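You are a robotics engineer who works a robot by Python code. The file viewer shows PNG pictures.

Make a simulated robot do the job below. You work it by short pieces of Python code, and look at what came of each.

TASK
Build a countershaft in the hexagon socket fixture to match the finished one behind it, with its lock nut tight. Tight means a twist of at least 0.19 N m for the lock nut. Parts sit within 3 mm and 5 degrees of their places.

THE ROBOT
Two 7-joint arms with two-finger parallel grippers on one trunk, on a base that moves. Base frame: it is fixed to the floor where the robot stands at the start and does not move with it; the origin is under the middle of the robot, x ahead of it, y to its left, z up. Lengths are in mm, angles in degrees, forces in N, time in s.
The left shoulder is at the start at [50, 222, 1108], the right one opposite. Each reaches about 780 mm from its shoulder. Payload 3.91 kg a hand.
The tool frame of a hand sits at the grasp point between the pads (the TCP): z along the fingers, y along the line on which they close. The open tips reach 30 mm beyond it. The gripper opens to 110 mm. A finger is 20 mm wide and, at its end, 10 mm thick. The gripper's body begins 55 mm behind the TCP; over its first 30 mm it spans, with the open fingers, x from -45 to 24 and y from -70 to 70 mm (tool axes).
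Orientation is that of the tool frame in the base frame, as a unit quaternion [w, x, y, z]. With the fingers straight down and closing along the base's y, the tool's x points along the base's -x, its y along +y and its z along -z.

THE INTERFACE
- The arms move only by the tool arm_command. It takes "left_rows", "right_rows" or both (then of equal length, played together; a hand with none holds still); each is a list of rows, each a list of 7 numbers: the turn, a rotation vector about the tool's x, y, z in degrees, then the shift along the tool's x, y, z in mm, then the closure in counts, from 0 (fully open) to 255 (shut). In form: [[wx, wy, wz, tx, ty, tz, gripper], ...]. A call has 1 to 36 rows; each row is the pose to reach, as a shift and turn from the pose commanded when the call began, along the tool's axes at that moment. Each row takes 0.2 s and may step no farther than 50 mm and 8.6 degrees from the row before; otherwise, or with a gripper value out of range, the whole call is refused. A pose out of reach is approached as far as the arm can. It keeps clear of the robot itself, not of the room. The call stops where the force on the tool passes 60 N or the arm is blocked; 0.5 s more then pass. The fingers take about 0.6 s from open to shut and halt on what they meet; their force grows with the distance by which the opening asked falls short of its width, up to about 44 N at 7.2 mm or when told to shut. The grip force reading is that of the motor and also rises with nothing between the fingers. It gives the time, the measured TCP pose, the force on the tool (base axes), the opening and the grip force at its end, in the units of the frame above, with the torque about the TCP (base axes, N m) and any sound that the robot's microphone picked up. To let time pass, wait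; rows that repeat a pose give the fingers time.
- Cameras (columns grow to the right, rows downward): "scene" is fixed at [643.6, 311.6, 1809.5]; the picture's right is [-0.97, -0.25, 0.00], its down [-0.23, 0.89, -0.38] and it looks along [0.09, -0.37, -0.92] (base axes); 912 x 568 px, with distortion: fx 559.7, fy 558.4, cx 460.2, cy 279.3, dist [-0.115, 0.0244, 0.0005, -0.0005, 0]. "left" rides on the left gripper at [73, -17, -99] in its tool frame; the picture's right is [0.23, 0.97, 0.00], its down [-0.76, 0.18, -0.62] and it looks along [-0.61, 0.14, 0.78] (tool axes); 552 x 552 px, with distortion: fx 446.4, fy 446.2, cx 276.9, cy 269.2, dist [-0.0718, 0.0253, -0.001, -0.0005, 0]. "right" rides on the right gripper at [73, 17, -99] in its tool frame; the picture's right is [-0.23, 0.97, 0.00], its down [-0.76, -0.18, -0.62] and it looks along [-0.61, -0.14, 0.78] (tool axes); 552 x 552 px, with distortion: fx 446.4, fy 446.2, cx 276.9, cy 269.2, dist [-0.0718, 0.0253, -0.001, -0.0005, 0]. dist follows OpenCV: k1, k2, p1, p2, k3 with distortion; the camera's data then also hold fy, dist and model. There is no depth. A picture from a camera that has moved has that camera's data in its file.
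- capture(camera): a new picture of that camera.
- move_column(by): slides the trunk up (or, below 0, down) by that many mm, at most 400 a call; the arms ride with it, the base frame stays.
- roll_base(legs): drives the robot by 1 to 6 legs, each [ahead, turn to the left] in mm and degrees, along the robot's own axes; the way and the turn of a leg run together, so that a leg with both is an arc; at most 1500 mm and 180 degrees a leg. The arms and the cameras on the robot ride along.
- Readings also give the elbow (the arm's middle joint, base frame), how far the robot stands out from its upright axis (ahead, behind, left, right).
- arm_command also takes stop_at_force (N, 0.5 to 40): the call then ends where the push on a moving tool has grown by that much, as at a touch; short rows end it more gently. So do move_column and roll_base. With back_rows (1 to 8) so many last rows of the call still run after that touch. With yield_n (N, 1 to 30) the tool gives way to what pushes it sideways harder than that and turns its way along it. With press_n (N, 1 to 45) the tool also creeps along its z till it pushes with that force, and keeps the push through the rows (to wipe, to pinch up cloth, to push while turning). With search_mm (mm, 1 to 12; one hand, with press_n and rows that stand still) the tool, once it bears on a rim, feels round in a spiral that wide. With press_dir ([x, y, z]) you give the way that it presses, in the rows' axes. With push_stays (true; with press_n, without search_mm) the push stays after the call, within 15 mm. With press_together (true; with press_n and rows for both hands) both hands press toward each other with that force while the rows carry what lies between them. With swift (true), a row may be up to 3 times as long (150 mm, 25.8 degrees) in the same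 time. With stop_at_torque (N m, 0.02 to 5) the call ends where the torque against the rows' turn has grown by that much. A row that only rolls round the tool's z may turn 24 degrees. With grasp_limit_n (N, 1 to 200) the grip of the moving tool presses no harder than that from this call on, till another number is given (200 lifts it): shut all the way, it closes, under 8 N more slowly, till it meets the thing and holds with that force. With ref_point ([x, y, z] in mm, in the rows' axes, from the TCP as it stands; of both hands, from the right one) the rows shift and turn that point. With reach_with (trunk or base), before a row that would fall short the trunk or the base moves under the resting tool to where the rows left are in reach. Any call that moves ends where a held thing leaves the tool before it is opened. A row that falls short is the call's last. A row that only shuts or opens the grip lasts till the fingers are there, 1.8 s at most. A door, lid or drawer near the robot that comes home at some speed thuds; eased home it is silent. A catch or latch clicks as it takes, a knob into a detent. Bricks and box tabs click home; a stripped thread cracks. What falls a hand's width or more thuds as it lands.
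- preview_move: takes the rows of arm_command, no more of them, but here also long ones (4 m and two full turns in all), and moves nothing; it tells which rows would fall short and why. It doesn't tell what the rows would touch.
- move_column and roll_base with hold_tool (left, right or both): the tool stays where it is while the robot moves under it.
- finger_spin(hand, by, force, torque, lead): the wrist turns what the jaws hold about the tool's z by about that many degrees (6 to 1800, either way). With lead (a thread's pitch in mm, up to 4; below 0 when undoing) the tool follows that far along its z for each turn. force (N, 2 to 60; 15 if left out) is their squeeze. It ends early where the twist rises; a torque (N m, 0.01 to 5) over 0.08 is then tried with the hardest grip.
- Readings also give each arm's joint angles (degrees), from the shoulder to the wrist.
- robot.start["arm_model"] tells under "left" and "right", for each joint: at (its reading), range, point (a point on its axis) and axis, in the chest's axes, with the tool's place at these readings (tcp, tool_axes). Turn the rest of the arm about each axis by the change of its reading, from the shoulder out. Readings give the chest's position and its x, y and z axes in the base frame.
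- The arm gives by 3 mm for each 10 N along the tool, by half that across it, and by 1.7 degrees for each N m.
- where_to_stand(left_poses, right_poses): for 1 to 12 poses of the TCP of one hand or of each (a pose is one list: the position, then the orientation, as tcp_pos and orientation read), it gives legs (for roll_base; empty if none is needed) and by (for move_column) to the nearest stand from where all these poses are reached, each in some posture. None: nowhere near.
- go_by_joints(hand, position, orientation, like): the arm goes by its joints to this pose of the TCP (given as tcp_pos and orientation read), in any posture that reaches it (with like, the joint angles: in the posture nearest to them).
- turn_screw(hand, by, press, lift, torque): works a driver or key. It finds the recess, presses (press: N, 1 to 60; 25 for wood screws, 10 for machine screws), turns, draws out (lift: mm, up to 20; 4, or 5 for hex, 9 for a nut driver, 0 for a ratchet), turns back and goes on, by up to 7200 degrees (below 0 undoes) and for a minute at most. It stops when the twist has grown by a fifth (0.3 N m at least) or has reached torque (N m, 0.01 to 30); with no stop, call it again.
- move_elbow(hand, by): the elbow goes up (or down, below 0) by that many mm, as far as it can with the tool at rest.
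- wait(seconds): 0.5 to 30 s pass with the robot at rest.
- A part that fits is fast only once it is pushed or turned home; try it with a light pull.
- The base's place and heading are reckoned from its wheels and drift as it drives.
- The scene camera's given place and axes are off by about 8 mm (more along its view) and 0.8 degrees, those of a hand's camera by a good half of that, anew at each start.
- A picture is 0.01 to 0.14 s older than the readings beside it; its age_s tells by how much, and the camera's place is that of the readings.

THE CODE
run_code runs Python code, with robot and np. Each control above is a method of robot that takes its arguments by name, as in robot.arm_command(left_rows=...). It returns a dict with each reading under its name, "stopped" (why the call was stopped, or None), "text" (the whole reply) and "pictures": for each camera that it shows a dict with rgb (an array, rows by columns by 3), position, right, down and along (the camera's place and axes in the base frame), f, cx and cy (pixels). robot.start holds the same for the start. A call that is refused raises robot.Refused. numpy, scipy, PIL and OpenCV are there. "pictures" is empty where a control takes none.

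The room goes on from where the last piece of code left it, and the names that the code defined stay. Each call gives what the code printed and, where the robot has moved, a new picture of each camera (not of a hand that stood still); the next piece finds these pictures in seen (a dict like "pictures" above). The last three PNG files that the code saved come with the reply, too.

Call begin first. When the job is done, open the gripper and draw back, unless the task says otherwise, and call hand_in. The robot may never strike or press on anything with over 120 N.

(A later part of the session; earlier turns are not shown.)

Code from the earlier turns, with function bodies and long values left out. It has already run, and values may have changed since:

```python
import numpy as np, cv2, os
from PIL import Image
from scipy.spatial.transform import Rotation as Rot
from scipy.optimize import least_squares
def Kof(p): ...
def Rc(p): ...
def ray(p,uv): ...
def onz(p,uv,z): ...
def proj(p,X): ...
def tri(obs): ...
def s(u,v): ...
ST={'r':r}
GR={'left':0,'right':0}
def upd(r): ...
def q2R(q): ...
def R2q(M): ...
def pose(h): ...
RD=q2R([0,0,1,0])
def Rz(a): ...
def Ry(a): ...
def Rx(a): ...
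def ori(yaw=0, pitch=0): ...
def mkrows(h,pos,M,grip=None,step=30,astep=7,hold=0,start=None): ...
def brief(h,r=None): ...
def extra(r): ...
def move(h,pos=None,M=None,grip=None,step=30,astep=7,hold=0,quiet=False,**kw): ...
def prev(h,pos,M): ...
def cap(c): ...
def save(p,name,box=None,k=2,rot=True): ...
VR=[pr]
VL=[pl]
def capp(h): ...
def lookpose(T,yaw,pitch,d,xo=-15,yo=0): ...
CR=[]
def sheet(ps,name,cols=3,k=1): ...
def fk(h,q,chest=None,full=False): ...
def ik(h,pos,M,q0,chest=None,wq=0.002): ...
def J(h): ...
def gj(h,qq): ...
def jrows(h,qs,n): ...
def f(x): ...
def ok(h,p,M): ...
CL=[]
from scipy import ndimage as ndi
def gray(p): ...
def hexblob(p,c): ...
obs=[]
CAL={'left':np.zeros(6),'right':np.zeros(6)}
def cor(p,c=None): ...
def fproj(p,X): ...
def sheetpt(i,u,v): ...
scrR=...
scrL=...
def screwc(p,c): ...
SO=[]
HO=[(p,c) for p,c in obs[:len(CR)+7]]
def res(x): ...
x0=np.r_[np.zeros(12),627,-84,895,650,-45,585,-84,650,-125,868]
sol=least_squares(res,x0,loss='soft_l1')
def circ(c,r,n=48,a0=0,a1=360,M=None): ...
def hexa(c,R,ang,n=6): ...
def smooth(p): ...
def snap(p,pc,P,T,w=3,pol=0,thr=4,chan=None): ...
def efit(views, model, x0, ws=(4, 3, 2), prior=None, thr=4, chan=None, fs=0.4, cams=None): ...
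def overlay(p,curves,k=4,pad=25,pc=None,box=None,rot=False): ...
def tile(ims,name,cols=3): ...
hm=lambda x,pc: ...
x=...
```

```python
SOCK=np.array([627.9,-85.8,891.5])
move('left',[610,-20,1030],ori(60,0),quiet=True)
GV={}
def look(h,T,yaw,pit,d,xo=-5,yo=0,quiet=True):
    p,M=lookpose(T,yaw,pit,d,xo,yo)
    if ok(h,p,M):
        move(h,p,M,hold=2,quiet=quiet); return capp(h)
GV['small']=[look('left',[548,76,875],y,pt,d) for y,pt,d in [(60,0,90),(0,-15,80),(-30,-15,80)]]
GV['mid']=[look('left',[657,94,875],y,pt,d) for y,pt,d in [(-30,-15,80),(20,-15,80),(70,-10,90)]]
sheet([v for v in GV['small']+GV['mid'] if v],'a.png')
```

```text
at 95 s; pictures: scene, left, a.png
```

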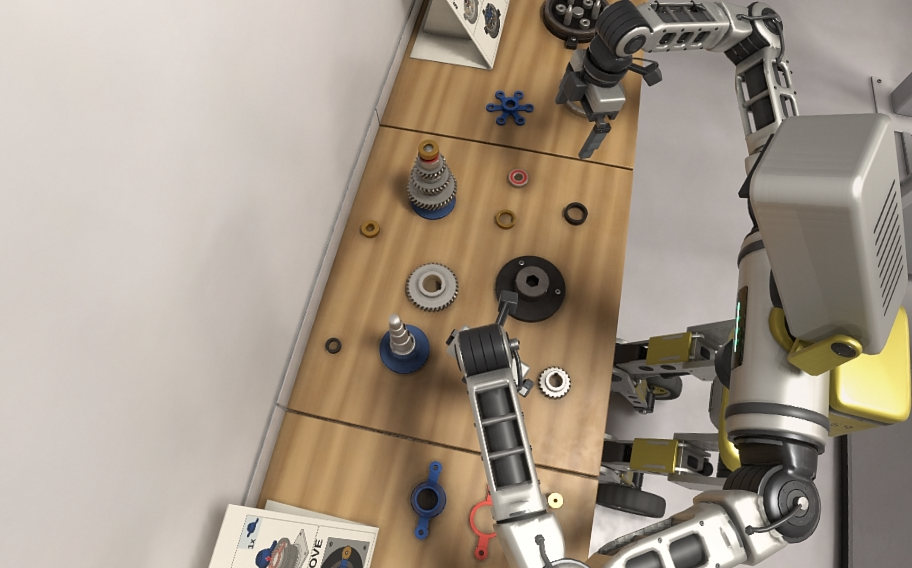

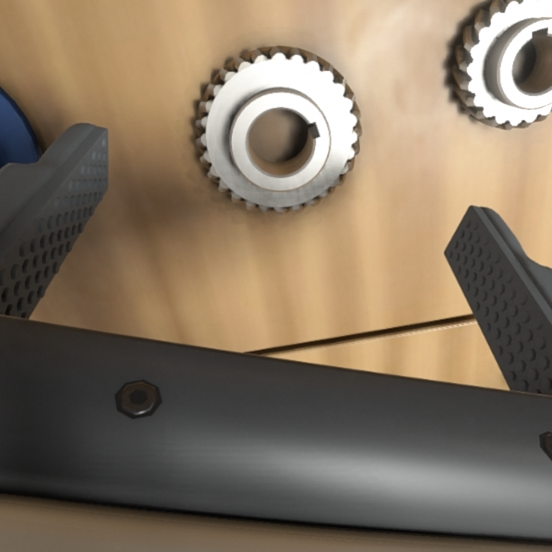

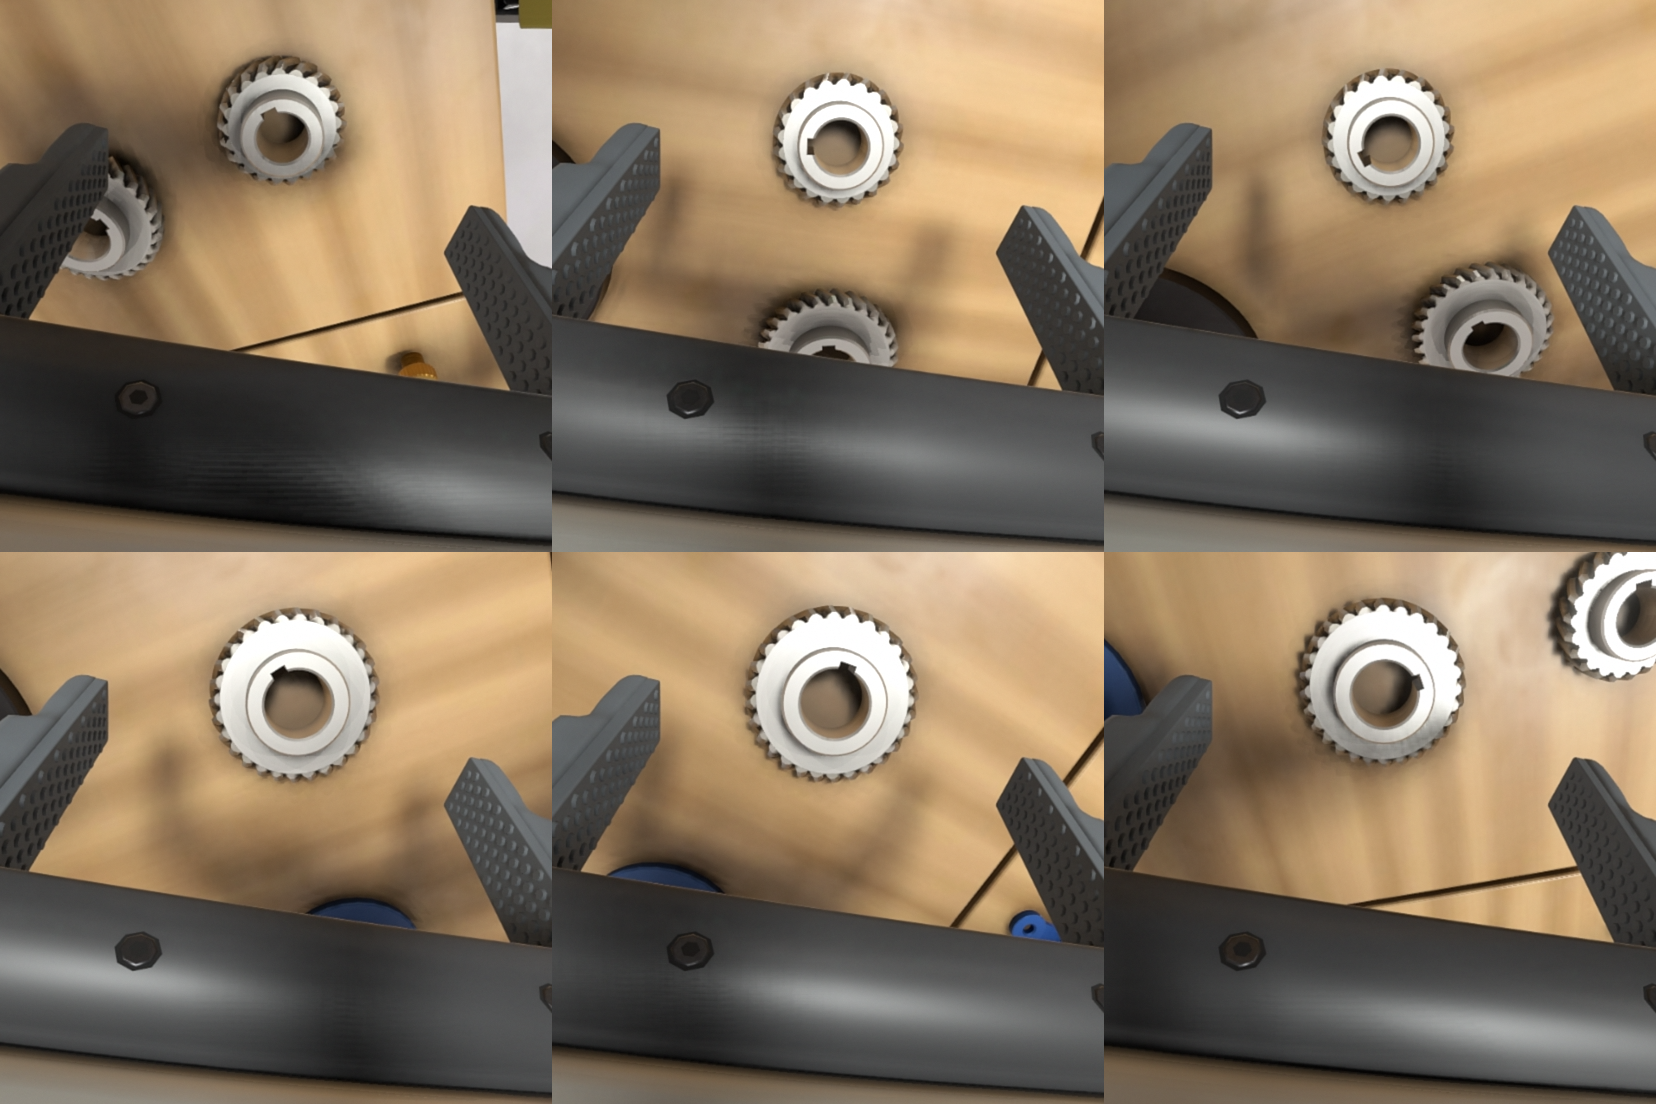

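```python
print(ST['r']['chest position'],ST['r']['robot x, y, heading'])
def rect(p,c,half=25,res=0.1,pc=None,M=None,grid=True):
    pc=cor(p) if pc is None else pc
    n=int(2*half/res); a=(n/2-0.5-np.arange(n))*res
    X=np.stack([np.repeat(a[:,None],n,1),np.repeat(a[None,:],n,0),np.zeros((n,n))],-1).reshape(-1,3)
    if M is not None: X=X@M.T
    uv=fproj(pc,X+np.array(c)).reshape(n,n,2).astype(np.float32)
    im=cv2.remap(p['rgb'],uv[...,0],uv[...,1],cv2.INTER_CUBIC)
    if grid:
        cv2.line(im,(n//2,n//2-8),(n//2,n//2+8),(0,255,0),1);cv2.line(im,(n//2-8,n//2),(n//2+8,n//2),(0,255,0),1)
    return im
Xs,e=tri([(cor(p),sheetpt(i,*uv)) for i,(p,uv) in enumerate(zip(GV['small'],[(281,136),(838,147),(1388,143)]))]); print(Xs,e)
Xm,e=tri([(cor(p),sheetpt(i+3,*uv)) for i,(p,uv) in enumerate(zip(GV['mid'],[(297,705),(831,702),(1384,694)]))]); print(Xm,e)
tile([rect(p,Xs) for p in GV['small']]+[rect(p,Xm) for p in GV['mid']],'a.png')
```

```text
[228.6, -1.3, 1097.6] [229.7, -1.7, -0.2]
[549.24  76.98 868.93] [array([ 2. , -1.1]), array([0.6, 0.8]), array([0.2, 1.8])]
[660.73  96.26 867.8 ] [array([-2.4,  0.5]), array([3.1, 0.3]), array([-1.6, -0.1])]
at 95 s; pictures: a.png
```

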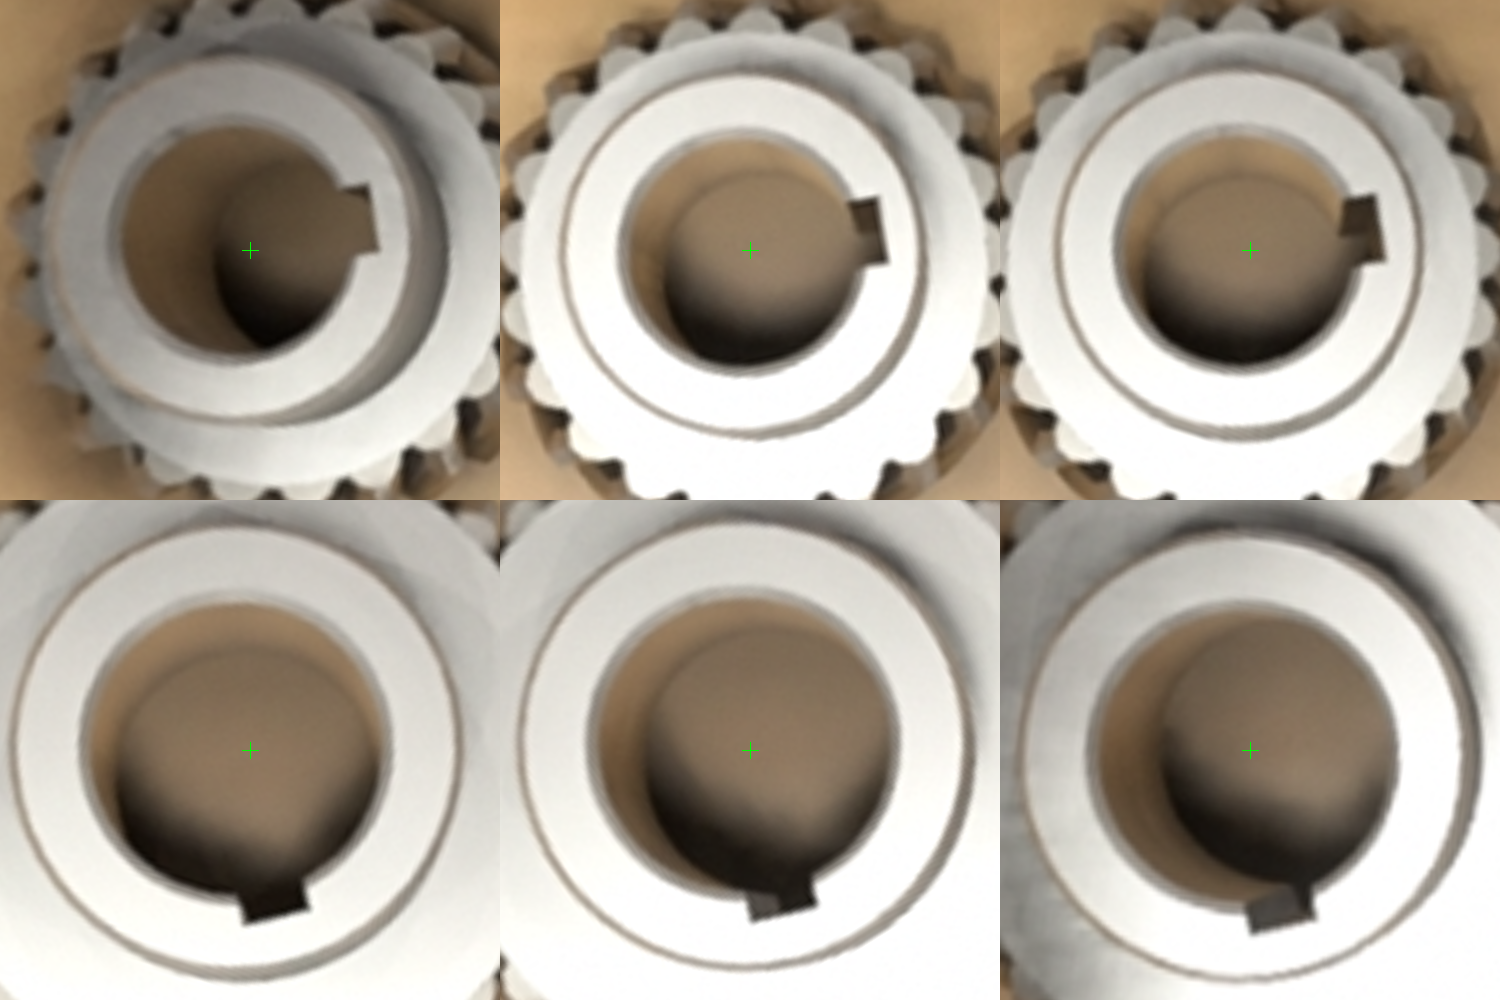

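```python
move('left',[680,90,1060],ori(20,10),quiet=True)
SV=[]
for yaw,pit,d,z in [(20,40,90,985),(-20,40,90,985),(-55,35,90,985)]:
    v=look('left',[815,80,z],yaw,pit,d,xo=-20); 
    if v: SV.append(v); brief('left')
sheet(SV,'a.png')
```

```text
left t 99.4 p [ 745.6   54.3 1039.9] ypr [ 19.69 -40.17   0.16] F [0.4, 0.1, -0.4] T [-0.04, -0.04, -0.02] w 110.1 gf 0.1 stop None
left t 101.0 p [ 745.7  104.7 1041.7] ypr [-19.59 -40.2   -0.44] F [0.3, -0.1, 0.8] T [0.0, 0.0, 0.01] w 110.1 gf 0.1 stop None
NOT [ 776.  136. 1047.] left hand would fall short: row 4, 5 (row 4: joint 7 at its end (1 is at the shoulder); short by 3.0 mm and 3.0 degrees; another posture of the arm reaches the last pose; with reach_with the robot looks for a place from which the rows are in reach)
at 101 s; pictures: scene, left, a.png
```

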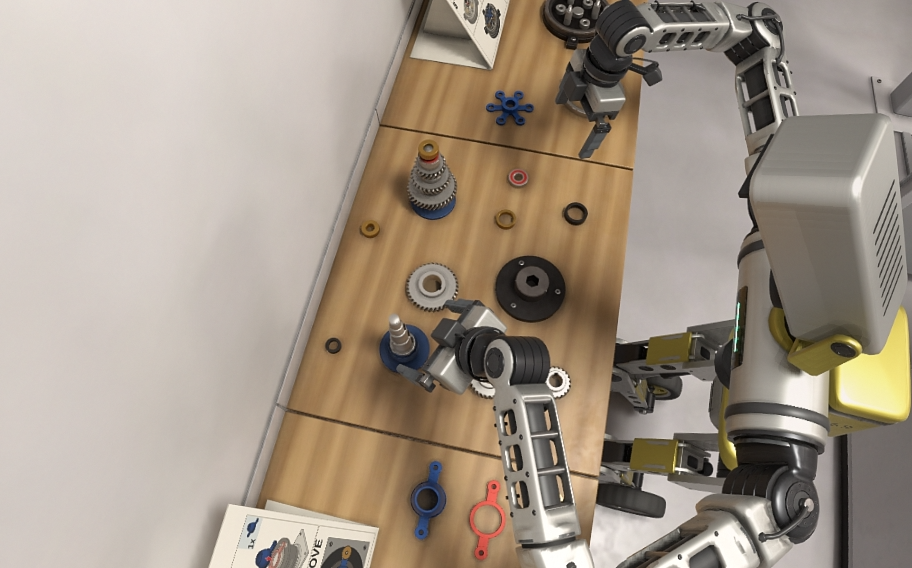

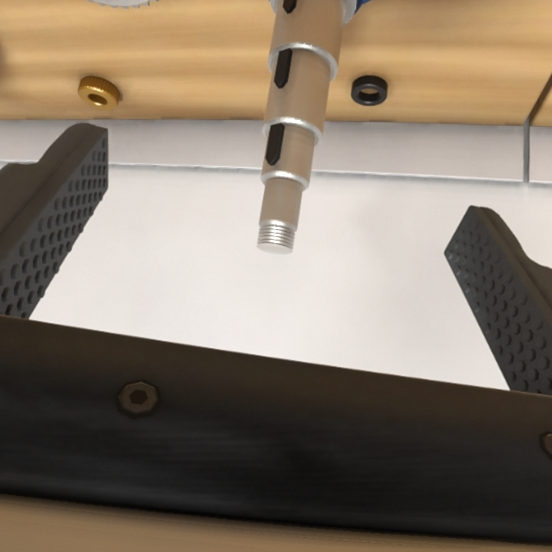

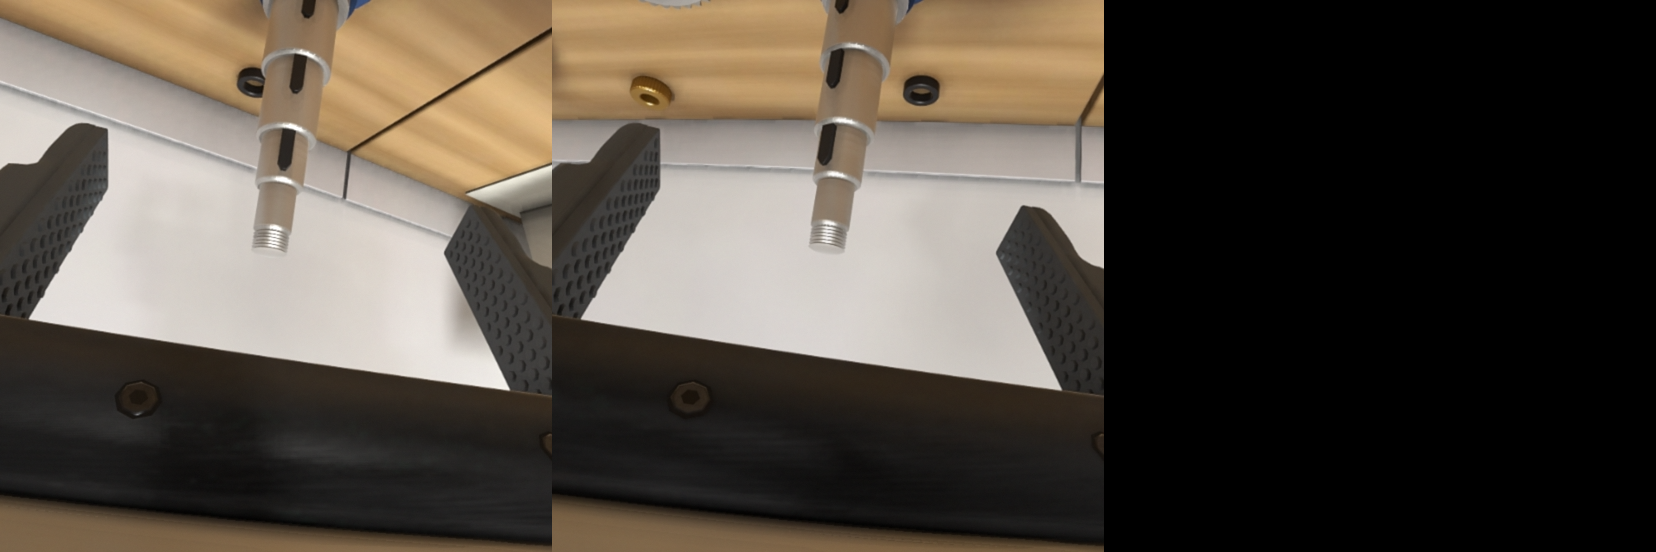

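```python
for p in VL: p['hand']='left'
for p in VR: p['hand']='right'
Xt,e=tri([(cor(SV[0]),(270,250)),(cor(SV[1]),(275,248)),(cor(VL[0]),(271,275))]); print(Xt,e)
def sil(pc,base,ax,r,z0,z1,n=6):
    # silhouette of a cylinder; base point, unit axis, heights along the axis
    base=np.array(base,float); v=pc['position']-base; v=v-(v@ax)*ax; d=np.linalg.norm(v); v/=d; w=np.cross(ax,v)
    c=r/d; s_=np.sqrt(1-c*c); zs=np.linspace(z0,z1,n)[:,None]
    P=np.vstack([base+zs*ax+r*(c*v+s_*w),base+zs*ax+r*(c*v-s_*w)]); T=np.vstack([np.tile(ax,(n,1)),np.tile(-ax,(n,1))]); return P,T
def elev(p,c,z0,z1,half=30,res=0.15,pc=None):
    pc=cor(p) if pc is None else pc
    v=np.array(c[:2])-pc['position'][:2]; v/=np.linalg.norm(v); rt=np.array([v[1],-v[0],0])
    a=np.arange(-half,half,res); zs=np.arange(z1,z0,-res)
    X=np.array([c[0],c[1],0])+a[None,:,None]*rt+zs[:,None,None]*np.array([0,0,1.])
    uv=fproj(pc,X.reshape(-1,3)).reshape(len(zs),len(a),2).astype(np.float32)
    im=cv2.remap(p['rgb'],uv[...,0],uv[...,1],cv2.INTER_CUBIC)
    for z in range(int(np.ceil(z0/5)*5),int(z1)+1,5):
        y=int((z1-z)/res); cv2.line(im,(0,y),(14 if z%10==0 else 7,y),(0,160,0),1)
        if z%10==0: cv2.putText(im,str(z),(15,y+4),0,0.42,(0,140,0),1,cv2.LINE_AA)
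    x=int(half/res); im[::6,x]=(0,255,0)
    return im
tile([elev(p,Xt,845,1040) for p in (VL[0],VL[1],SV[0],SV[1])],'a.png',4)
```

```text
[ 818.64   84.45 1021.58] [array([-0.5,  1.6]), array([-1.6,  0.1]), array([ 1.5, -1.3])]
at 101 s; pictures: a.png
```

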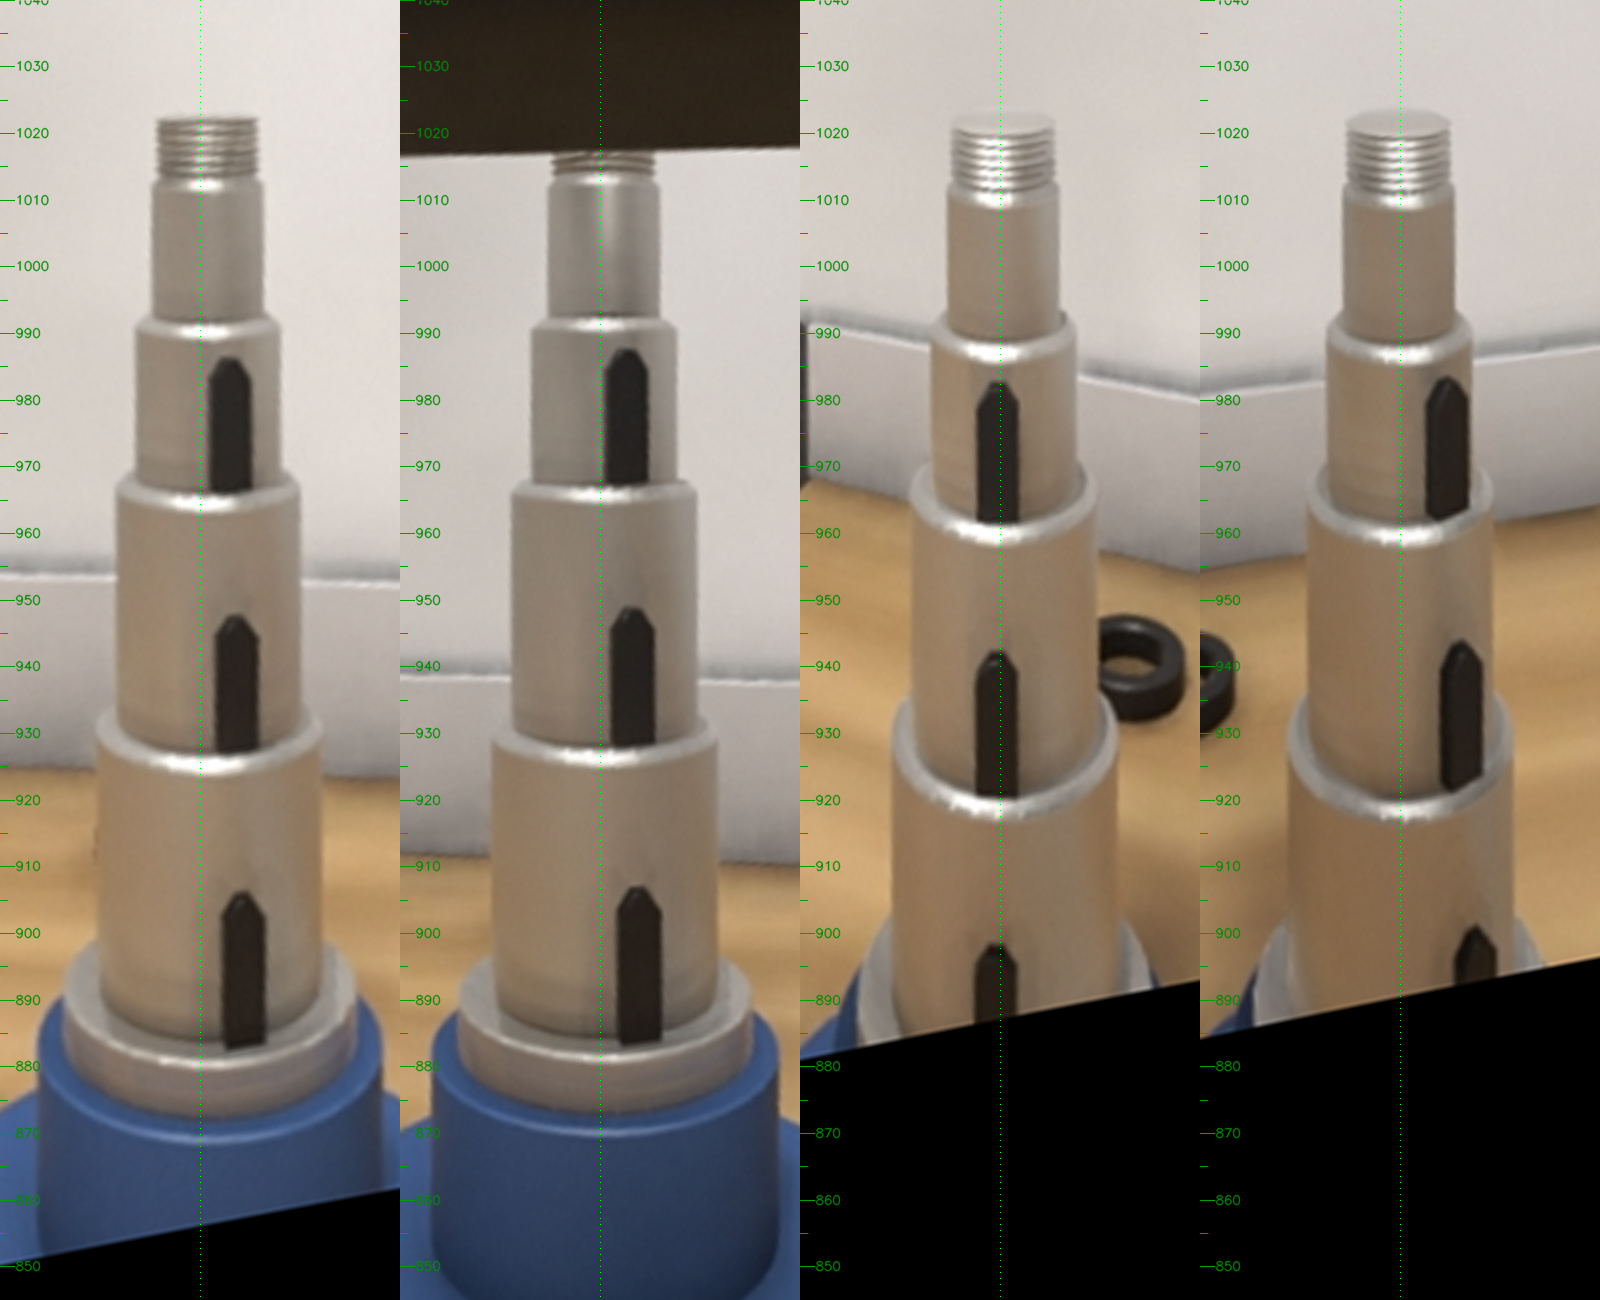

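```python
EZ=np.array([0,0,1.])
SECT=[(8.5,-27,-12),(11,-50,-33),(14,-88,-57),(17,-124,-95)]  # radius, z range from the top
KEYS=[(11,-51,-39),(14,-88,-77),(17,-127,-117)]
def shaft_curves(pc,top,ax,dr=0,sect=SECT):
    o=[sil(pc,top,ax,r+dr,a,b) for r,a,b in sect]; return np.vstack([a for a,b in o]),np.vstack([b for a,b in o])
def key_curves(pc,top,ax,ang,keys=KEYS,hw=3.0,kh=2.3):
    e=np.array([np.cos(np.radians(ang)),np.sin(np.radians(ang)),0]); e=e-(e@ax)*ax; e/=np.linalg.norm(e); w=np.cross(ax,e); P=[];T=[]
    v=pc['position']-top
    for r,a,b in keys:
        for sg in (1,-1):
            # side face seen -> the outline is at its root, else at its top edge
            rr=np.sqrt(r*r-hw*hw) if (sg*(v@w)-hw)>0 else r+kh
            for z in np.linspace(a,b,5): P.append(top+z*ax+rr*e+sg*hw*w);T.append(sg*ax)
    return np.array(P),np.array(T)
def axof(a,b): v=np.array([np.tan(np.radians(a)),np.tan(np.radians(b)),1]); return v/np.linalg.norm(v)
V=[VL[0],VL[1],SV[0],SV[1]]
x=efit(V,lambda x,pc: shaft_curves(pc,np.array([x[0],x[1],1021.5]),EZ,x[2]),[818.6,84,0],ws=(5,3,2)); print(x,efit.med,efit.n)
SH0=np.array([x[0],x[1],1021.5])
for p in V+[CR[1],CR[2]]:
    pc=cor(p); v=SH0-pc['position']; rt=np.array([v[1],-v[0],0]); rt/=np.linalg.norm(rt)
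    y=efit([p],lambda y,pc: shaft_curves(pc,SH0+y[0]*rt,EZ,y[1]),[0,0],ws=(4,3,2)); t=SH0+y[0]*rt
    k=efit([p],lambda k,pc: key_curves(pc,t,EZ,k[0],hw=k[1]),[202,3],ws=(4,3,2),thr=15); print(p['hand'],'bearing',np.degrees(np.arctan2(v[1],v[0])).round(1),y,k,efit.med.round(2),efit.n)
```

```text
[819.73  84.13   0.01] 0.5575882664618717 178
left bearing 7.1 [ 0.7  -0.08] [202.76   2.86] 0.14 30
left bearing 7.1 [ 0.1  -0.01] [202.62   2.9 ] 0.08 30
left bearing 26.1 [-0.28 -0.08] [202.47   2.9 ] 0.07 20
left bearing -12.8 [-0.24 -0.05] [202.75   2.92] 0.07 20
right bearing 39.0 [ 1.34 -0.13] [202.66   2.86] 0.16 18
right bearing 38.8 [ 0.27 -0.12] [203.16   2.84] 0.15 18
at 101 s; pictures: none, as the robot has not moved
```

```python
def cnt(w): return int(round(np.clip(255*(1-w/110),0,255)))
def rel(h,d=(0,0,0),yaw=0,about=None,dR=None,grip=None,step=30,astep=7,hold=0,quiet=False,**kw):
    p,M=pose(h); D=Rz(yaw) if dR is None else dR
    c=p if about is None else np.array(about,float)
    return move(h,c+D@(p-c)+np.array(d,float),D@M,grip,step,astep,hold,quiet,**kw)
move('left',[745,95,1090],ori(0,30),quiet=True)
r=upd(robot.move_column(by=50)); brief('left'); brief('right'); print(r['chest position'])
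if ok('left',[819.7,84.1,1075],ori(22.7,0)):
    move('left',[819.7,84.1,1075],ori(22.7,0),grip=cnt(50),hold=3); print(J('left'))
g0=capp('left')
tile([overlay(g0,[shaft_curves(cor(g0),SH0,EZ)[0]],k=3,pad=60)],'a.png')
```

```text
left t 103.5 p [ 745.5   95.3 1139.2] ypr [ -0.1  -29.8    0.38] F [-0.2, 0.0, -0.1] T [0.03, -0.04, -0.02] w 110.1 gf 0.1 stop None
right t 103.5 p [ 619.7 -327.8 1108.5] ypr [ 29.92 -10.08  -0.08] F [0.9, -1.6, 0.5] T [0.0, 0.0, 0.01] w 110.0 gf 0.0 stop None
[228.0, -1.1, 1148.5]
left t 105.5 p [ 821.3   84.5 1073.8] ypr [22.48  0.25 -0.07] F [-0.5, 0.4, -0.5] T [-0.02, 0.03, 0.0] w 50.0 gf 0.1 stop None
   > left_mean force: [0.39, -0.09, 0.4]
   > right_mean force: [0.05, -0.15, 0.28]
   > left joints allow a turn about the tool's z of: [40.0, -300.0]
[ 104.     3.   -96.3   34.4  -77.3   98.5 -125.9]
at 105 s; pictures: scene, right, left, a.png
```

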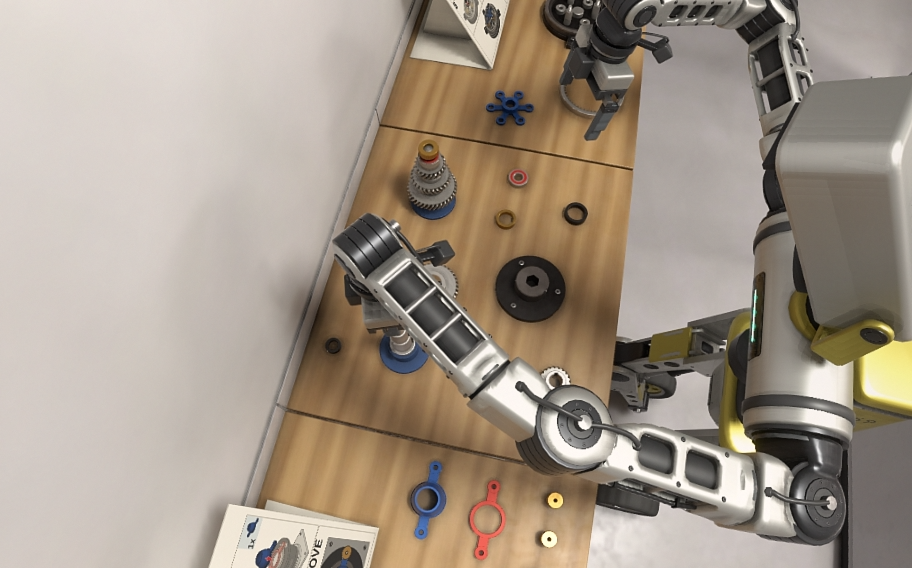

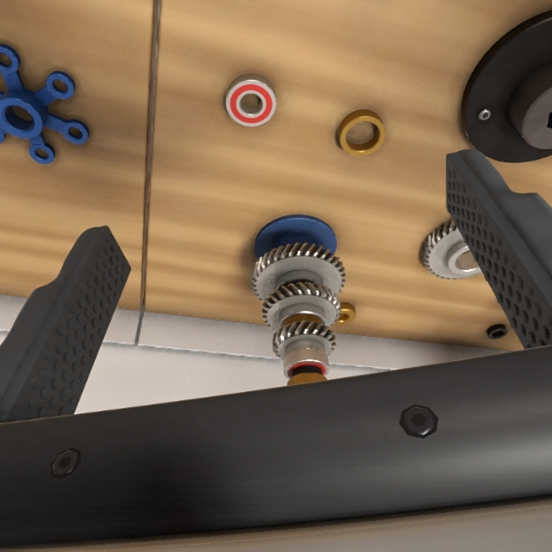

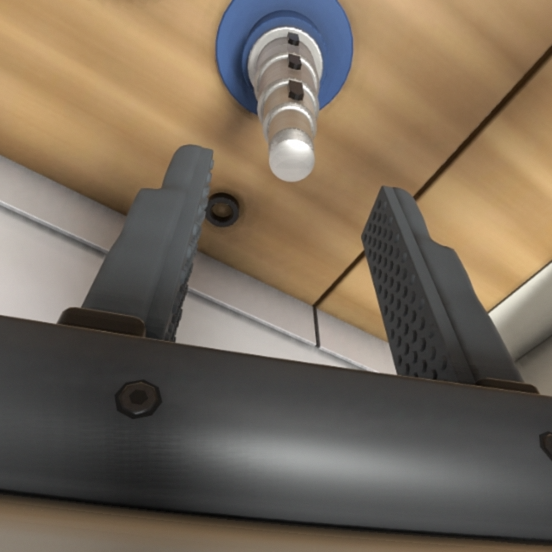

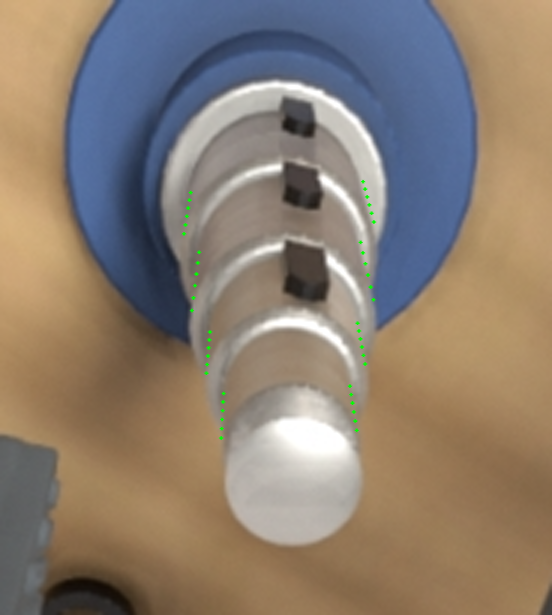

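```python
def tcam(h):
    ps=CL+GV['small']+GV['mid'] if h=='left' else CR
    o=[];Rs=[]
    for p in ps:
        pc=cor(p); o.append(p['Rt'].T@(pc['position']-p['tcp'])); Rs.append(p['Rt'].T@np.array([pc['right'],pc['down'],pc['along']]).T)
    M=Rot.from_matrix(Rs).mean().as_matrix(); d={k:ps[0][k] for k in ('f','fy','cx','cy','dist')}
    d['position']=np.mean(o,0); d['right'],d['down'],d['along']=M.T; tcam.sd=np.std(o,0); return d
TC={h:tcam(h) for h in ('left','right')}; print(TC['left']['position'],TC['right']['position'],tcam.sd)
def fingers(w): 
    return [np.array([[x,sg*w/2,30] for x in np.linspace(-10,10,5)]+[[x,sg*w/2,z] for x in (-10,10) for z in (20,10,0,-10)]) for sg in (1,-1)]
tile([overlay(g0,fingers(50),pc=TC['left'],k=4,pad=40)],'a.png')
tile([overlay(g0,[circ(SH0,7.9)[0],circ(SH0-[0,0,130.5],22)[0],circ(SH0-[0,0,138.5],25.5)[0]],k=4,pad=20)],'b.png')
print(g0['Rt'].T@(SH0-g0['tcp']))
```

```text
[ 66.86 -18.53 -93.58] [ 78.29  17.62 -96.85] [0.67 0.81 0.78]
[ 1.36  0.32 52.31]
at 105 s; pictures: a.png, b.png
```

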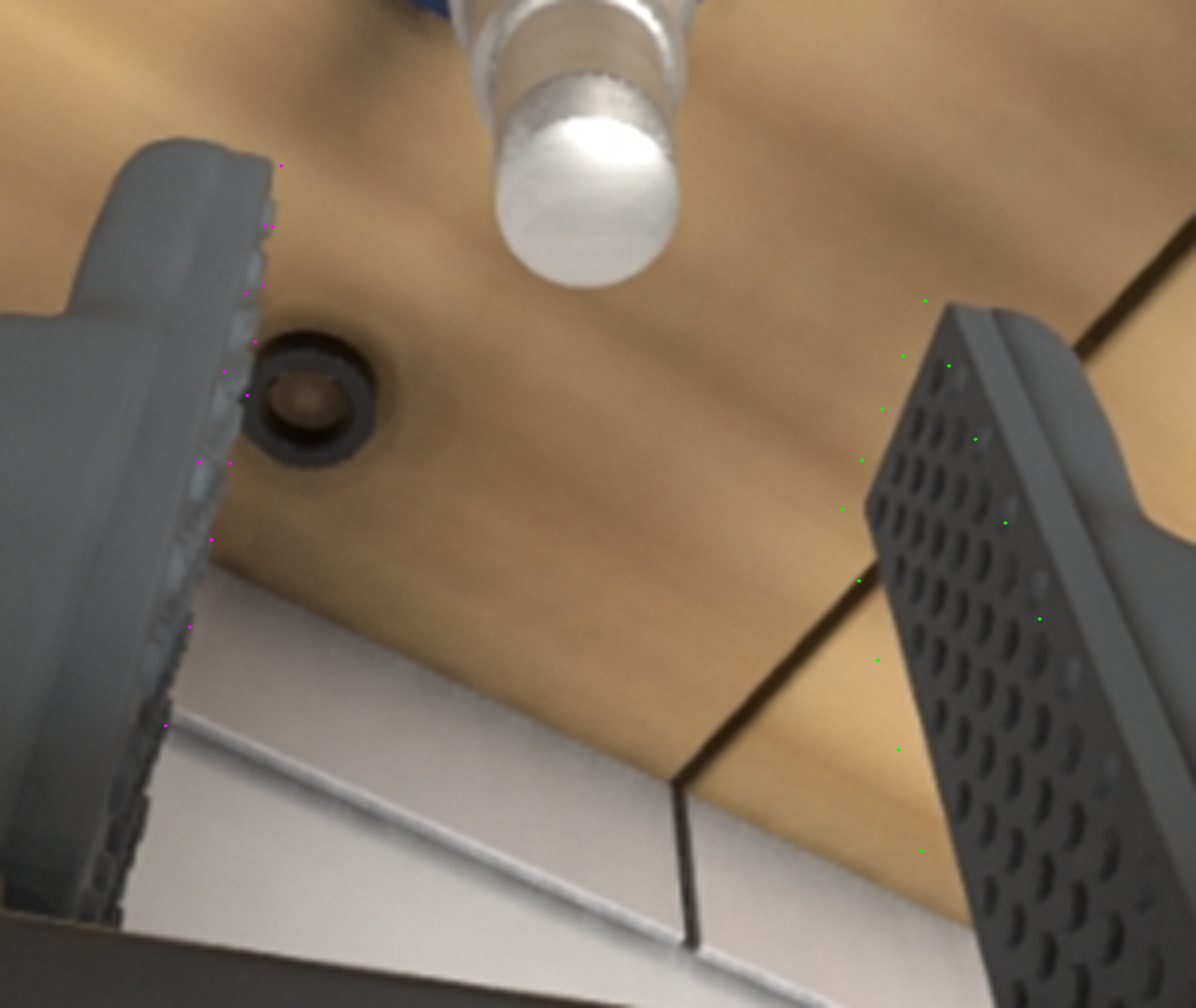

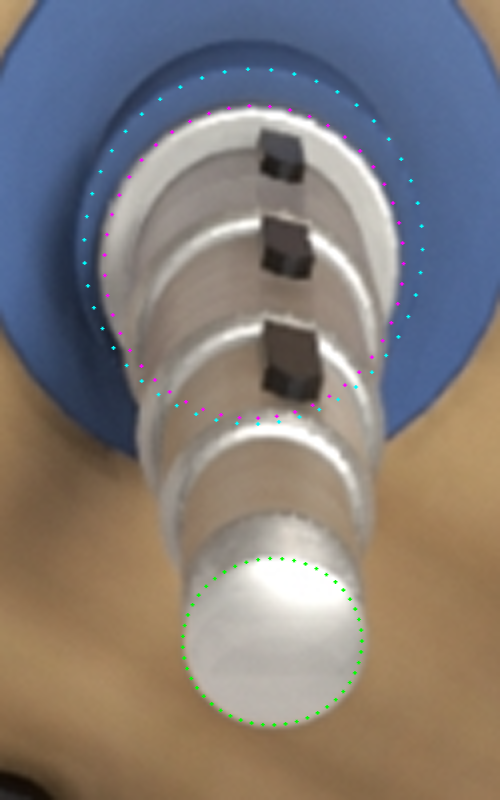

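```python
def toolfrom(p):
    pc=cor(p); t=TC[p['hand']]; Rw=np.array([pc['right'],pc['down'],pc['along']]).T; Rt=Rw@np.array([t['right'],t['down'],t['along']])
    return pc['position']-Rt@t['position'],Rt
print(g0['tcp'],toolfrom(g0)[0])
for i in range(2):
    r=upd(robot.wait(seconds=0.5)); g=capp('left'); print(g['tcp'],toolfrom(g)[0],g['position'],g['Rt'].T@(g['position']-g['tcp']))
move('left',[819.9,84.1,1030],ori(22.7,0),hold=2,step=15)
r=upd(robot.wait(seconds=0.5)); g=capp('left'); print(g['tcp'],toolfrom(g)[0],g['position'],g['Rt'].T@(g['position']-g['tcp']))
```

```text
[ 821.3   84.5 1073.8] [ 821.62   84.57 1074.53]
[ 821.4   84.5 1073.9] [ 821.69   84.59 1074.68] [ 760.7   40.6 1174.3] [  73.31  -17.47 -100.06]
[ 821.5   84.6 1073.9] [ 821.69   84.69 1074.68] [ 760.7   40.7 1174.3] [  73.4   -17.43 -100.06]
left t 107.7 p [ 818.9   82.7 1033.1] ypr [23.07 -0.31 -0.18] F [0.4, 0.5, -0.3] T [0.0, -0.01, -0.01] w 50.0 gf 0.0 stop None
   > left_mean force: [0.41, -0.06, -0.29]
   > right_mean force: [-0.26, 0.0, -0.29]
   > left joints allow a turn about the tool's z of: [50.0, -300.0]
[ 818.9   82.6 1033.5] [ 818.69   84.61 1032.01] [ 757.1   39.8 1130.9] [ 73.09 -15.47 -97.75]
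at 108 s; pictures: scene, left
```

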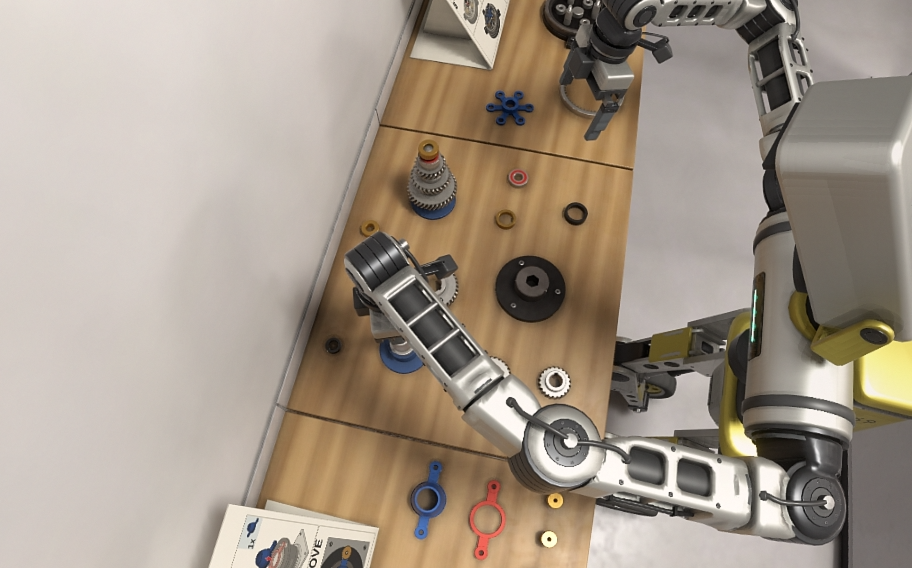

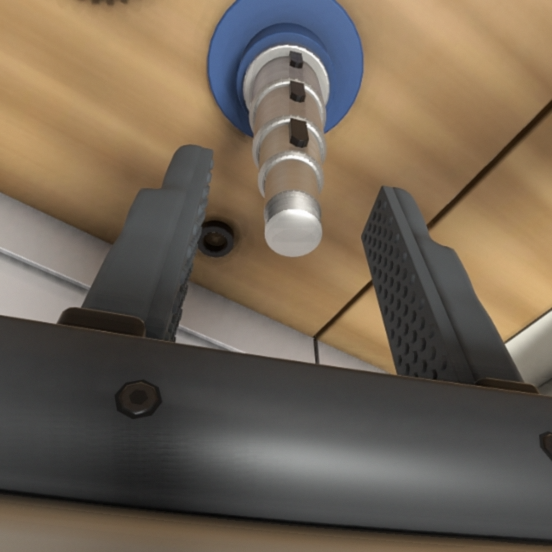

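```python
def meas(h): 
    r=ST['r']; return np.array(r[h+'_tcp_pos'],float),q2R(r[h+'_orientation'])
EST={}
def blendR(A,B,g): return A@Rot.from_rotvec(g*Rot.from_matrix(A.T@B).as_rotvec()).as_matrix()
def fused(h,r=None):
    p,M=meas(h)
    pic=(r or {}).get('pictures',{}).get(h)
    if pic is not None:
        pic=dict(pic);pic['hand']=h; p2,M2=toolfrom(pic); return 0.3*p+0.7*p2,blendR(M,M2,0.6)
    return p,M
def resync(h):
    rr=robot.capture(camera=h); p,M=fused(h,rr); EST[h]=[p,M,1]
def pose(h): return EST[h][0].copy(),EST[h][1].copy()
resync('left');resync('right')
def brief(h,r=None):
    r=ST['r'] if r is None else r
    p,M=pose(h); e=Rot.from_matrix(M@RD.T).as_euler('ZYX',degrees=True)
    print(h,'t',r.get('time_s'),'est',p,'read',r.get(h+'_tcp_pos'),'ypr',e,'F',r.get(h+'_contact_force'),'T',r.get(h+'_torque'),'w',r.get(h+'_width'),'gf',r.get(h+'_grasp_force'),'stop',r.get('stopped'))
def send(h,rows,quiet=False,contact=False,**kw):
    p0,R0=pose(h); n=EST[h][2]
    r=upd(robot.arm_command(**{h+'_rows':rows},**kw)); GR[h]=rows[-1][6]
    l=rows[-1]; p1=p0+R0@np.array(l[3:6]); R1=R0@Rot.from_rotvec(l[:3],degrees=True).as_matrix()
    pm,Mm=fused(h,r)
    if r['stopped'] or any(k in kw for k in ('press_n','yield_n')) or 'out of reach' in r['text']: EST[h]=[pm,Mm,1]
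    elif contact: EST[h]=[p1,R1,n]
    else:
        g=max(1/(n+1),0.2); EST[h]=[p1+g*(pm-p1),blendR(R1,Mm,g),n+1]
    if not quiet or r['stopped'] or 'out of reach' in r['text']: brief(h); extra(r)
    return r
def move(h,pos=None,M=None,grip=None,step=30,astep=7,hold=0,quiet=False,**kw):
    rows=mkrows(h,pos,M,grip,step,astep,hold)
    if len(rows)>36: raise Exception('too many rows %d'%len(rows))
    return send(h,rows,quiet,**kw)
def capp(h):
    rr=robot.capture(camera=h); p=dict(rr['pictures'][h]); p['tcp'],p['Rt']=pose(h); p['hand']=h; return p
def wcam(p):
    # camera placed by my filtered tool pose
    t=TC[p['hand']]; d=dict(t); d['position']=p['tcp']+p['Rt']@t['position']
    for k in ('right','down','along'): d[k]=p['Rt']@t[k]
    return d
def extra(r):
    for l in r['text'].split('\n'):
        k=l.split(':')[0]
        if not any(k.endswith(x) for x in ['time_s','tcp_pos','orientation','contact_force','_torque','_width','grasp_force','joint angles','elbow','(down, up)','heading','stands out','chest position','chest axes',"tool's z of"]): print('   >',l)
move('left',[819.7,84.1,1004],ori(22.7,0),hold=2,step=15)
g=capp('left'); pc=wcam(g)
x=efit([g],lambda x,pc: circ([x[0],x[1],891],22,a0=110,a1=290),[819.7,84.1],cams=[pc]); print('collar',x,efit.med)
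y=efit([g],lambda x,pc: circ([x[0],x[1],1021.3],x[2]),[819.7,84.1,7.9],cams=[pc]); print('top',y,efit.med)
print(g['Rt'].T@(np.r_[x,891]-g['tcp']),g['Rt'].T@(np.r_[y[:2],1021.5]-g['tcp']))
tile([overlay(g,[circ(np.r_[y[:2],1021.3],y[2])[0],circ(np.r_[x,891],22)[0]],k=3,pad=50,pc=pc)],'b.png')
```

```text
left t 109.0 est [ 818.65   84.15 1002.85] read [817.6, 84.2, 1001.7] ypr [22.54  0.07 -0.04] F [0.4, 0.1, -0.4] T [0.05, -0.04, -0.02] w 50.0 gf 0.0 stop None
   > left_mean force: [0.14, -0.12, 0.04]
   > right_mean force: [-0.09, -0.08, -0.16]
collar [819.48  84.33] 0.1714936288828462
top [819.53  85.42   8.25] 0.19499633247417558
[ -0.97  -0.06 111.85] [ -1.28   0.82 -18.65]
at 109 s; pictures: scene, left, b.png
```

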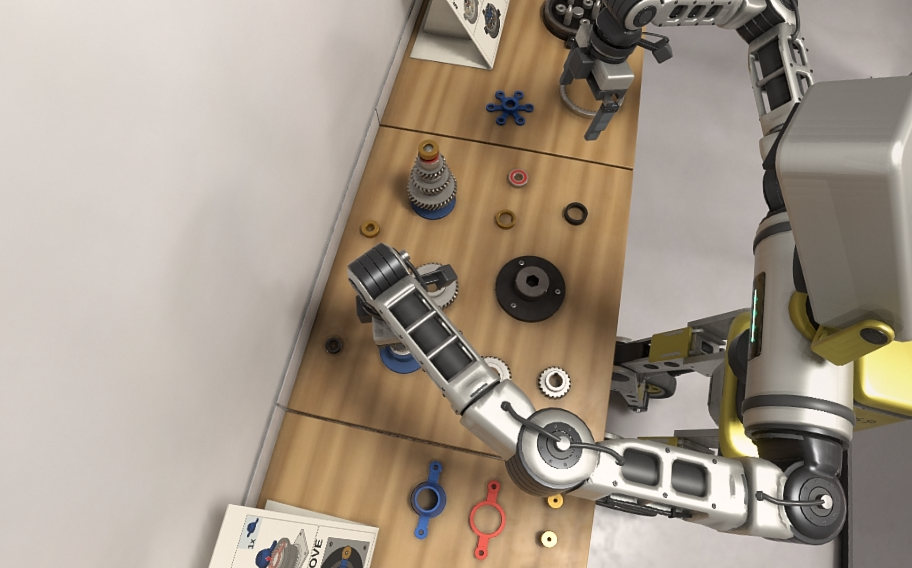

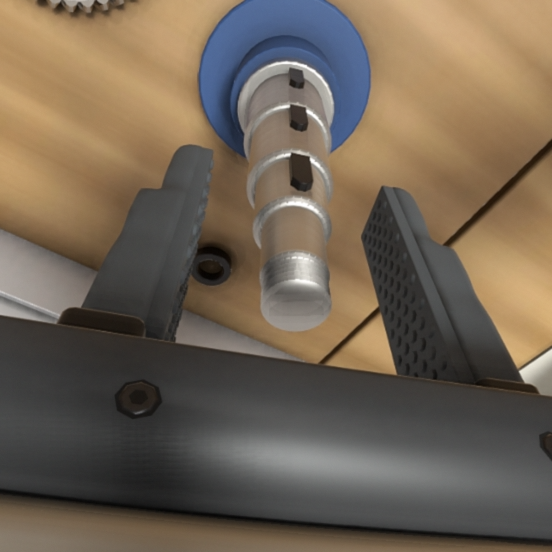

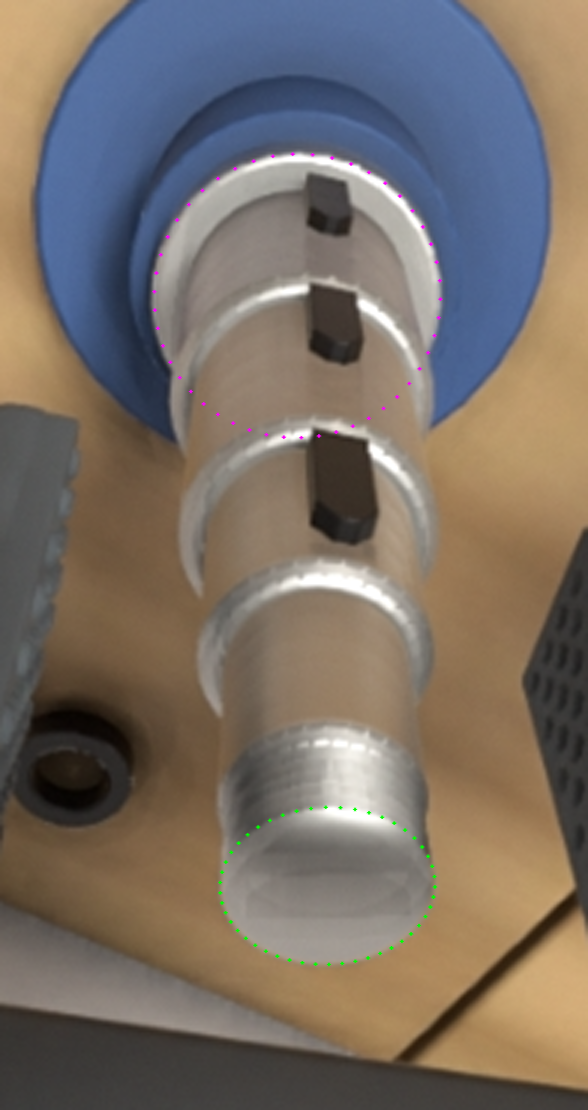

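```python
def tmove(h,t=(0,0,0),w=(0,0,0),grip=None,n=1,hold=0,**kw):
    g=GR[h] if grip is None else grip
    rows=[[*[float(a)*i/n for a in w],*[float(a)*i/n for a in t],g] for i in range(1,n+1)]
    return send(h,rows+[rows[-1]]*hold,**kw)
def grip(h,w=None,c=None,hold=2,**kw):
    c=cnt(w) if c is None else c
    return tmove(h,grip=c,hold=hold,**kw)
tmove('left',(-1.1,0,0),grip=cnt(30),hold=3)
grip('left',c=255,hold=4,contact=True)
g1=capp('left')
```

```text
left t 109.9 est [ 819.34   84.45 1002.63] read [818.7, 84.2, 1002.2] ypr [22.48  0.09 -0.06] F [-0.2, 0.1, -0.5] T [0.0, -0.01, 0.0] w 30.0 gf 0.1 stop None
   > left_mean force: [0.01, 0.06, -0.21]
   > right_mean force: [0.14, -0.03, 0.01]
left t 112.1 est [ 819.34   84.45 1002.63] read [819.8, 82.9, 1002.4] ypr [22.48  0.09 -0.06] F [-0.2, 0.7, 0.2] T [0.04, -0.05, 0.04] w 21.3 gf 43.7 stop None
   > left_mean force: [-0.32, 0.18, -0.04]
   > right_mean force: [-0.16, -0.14, -0.04]
at 112 s; pictures: scene, left
```

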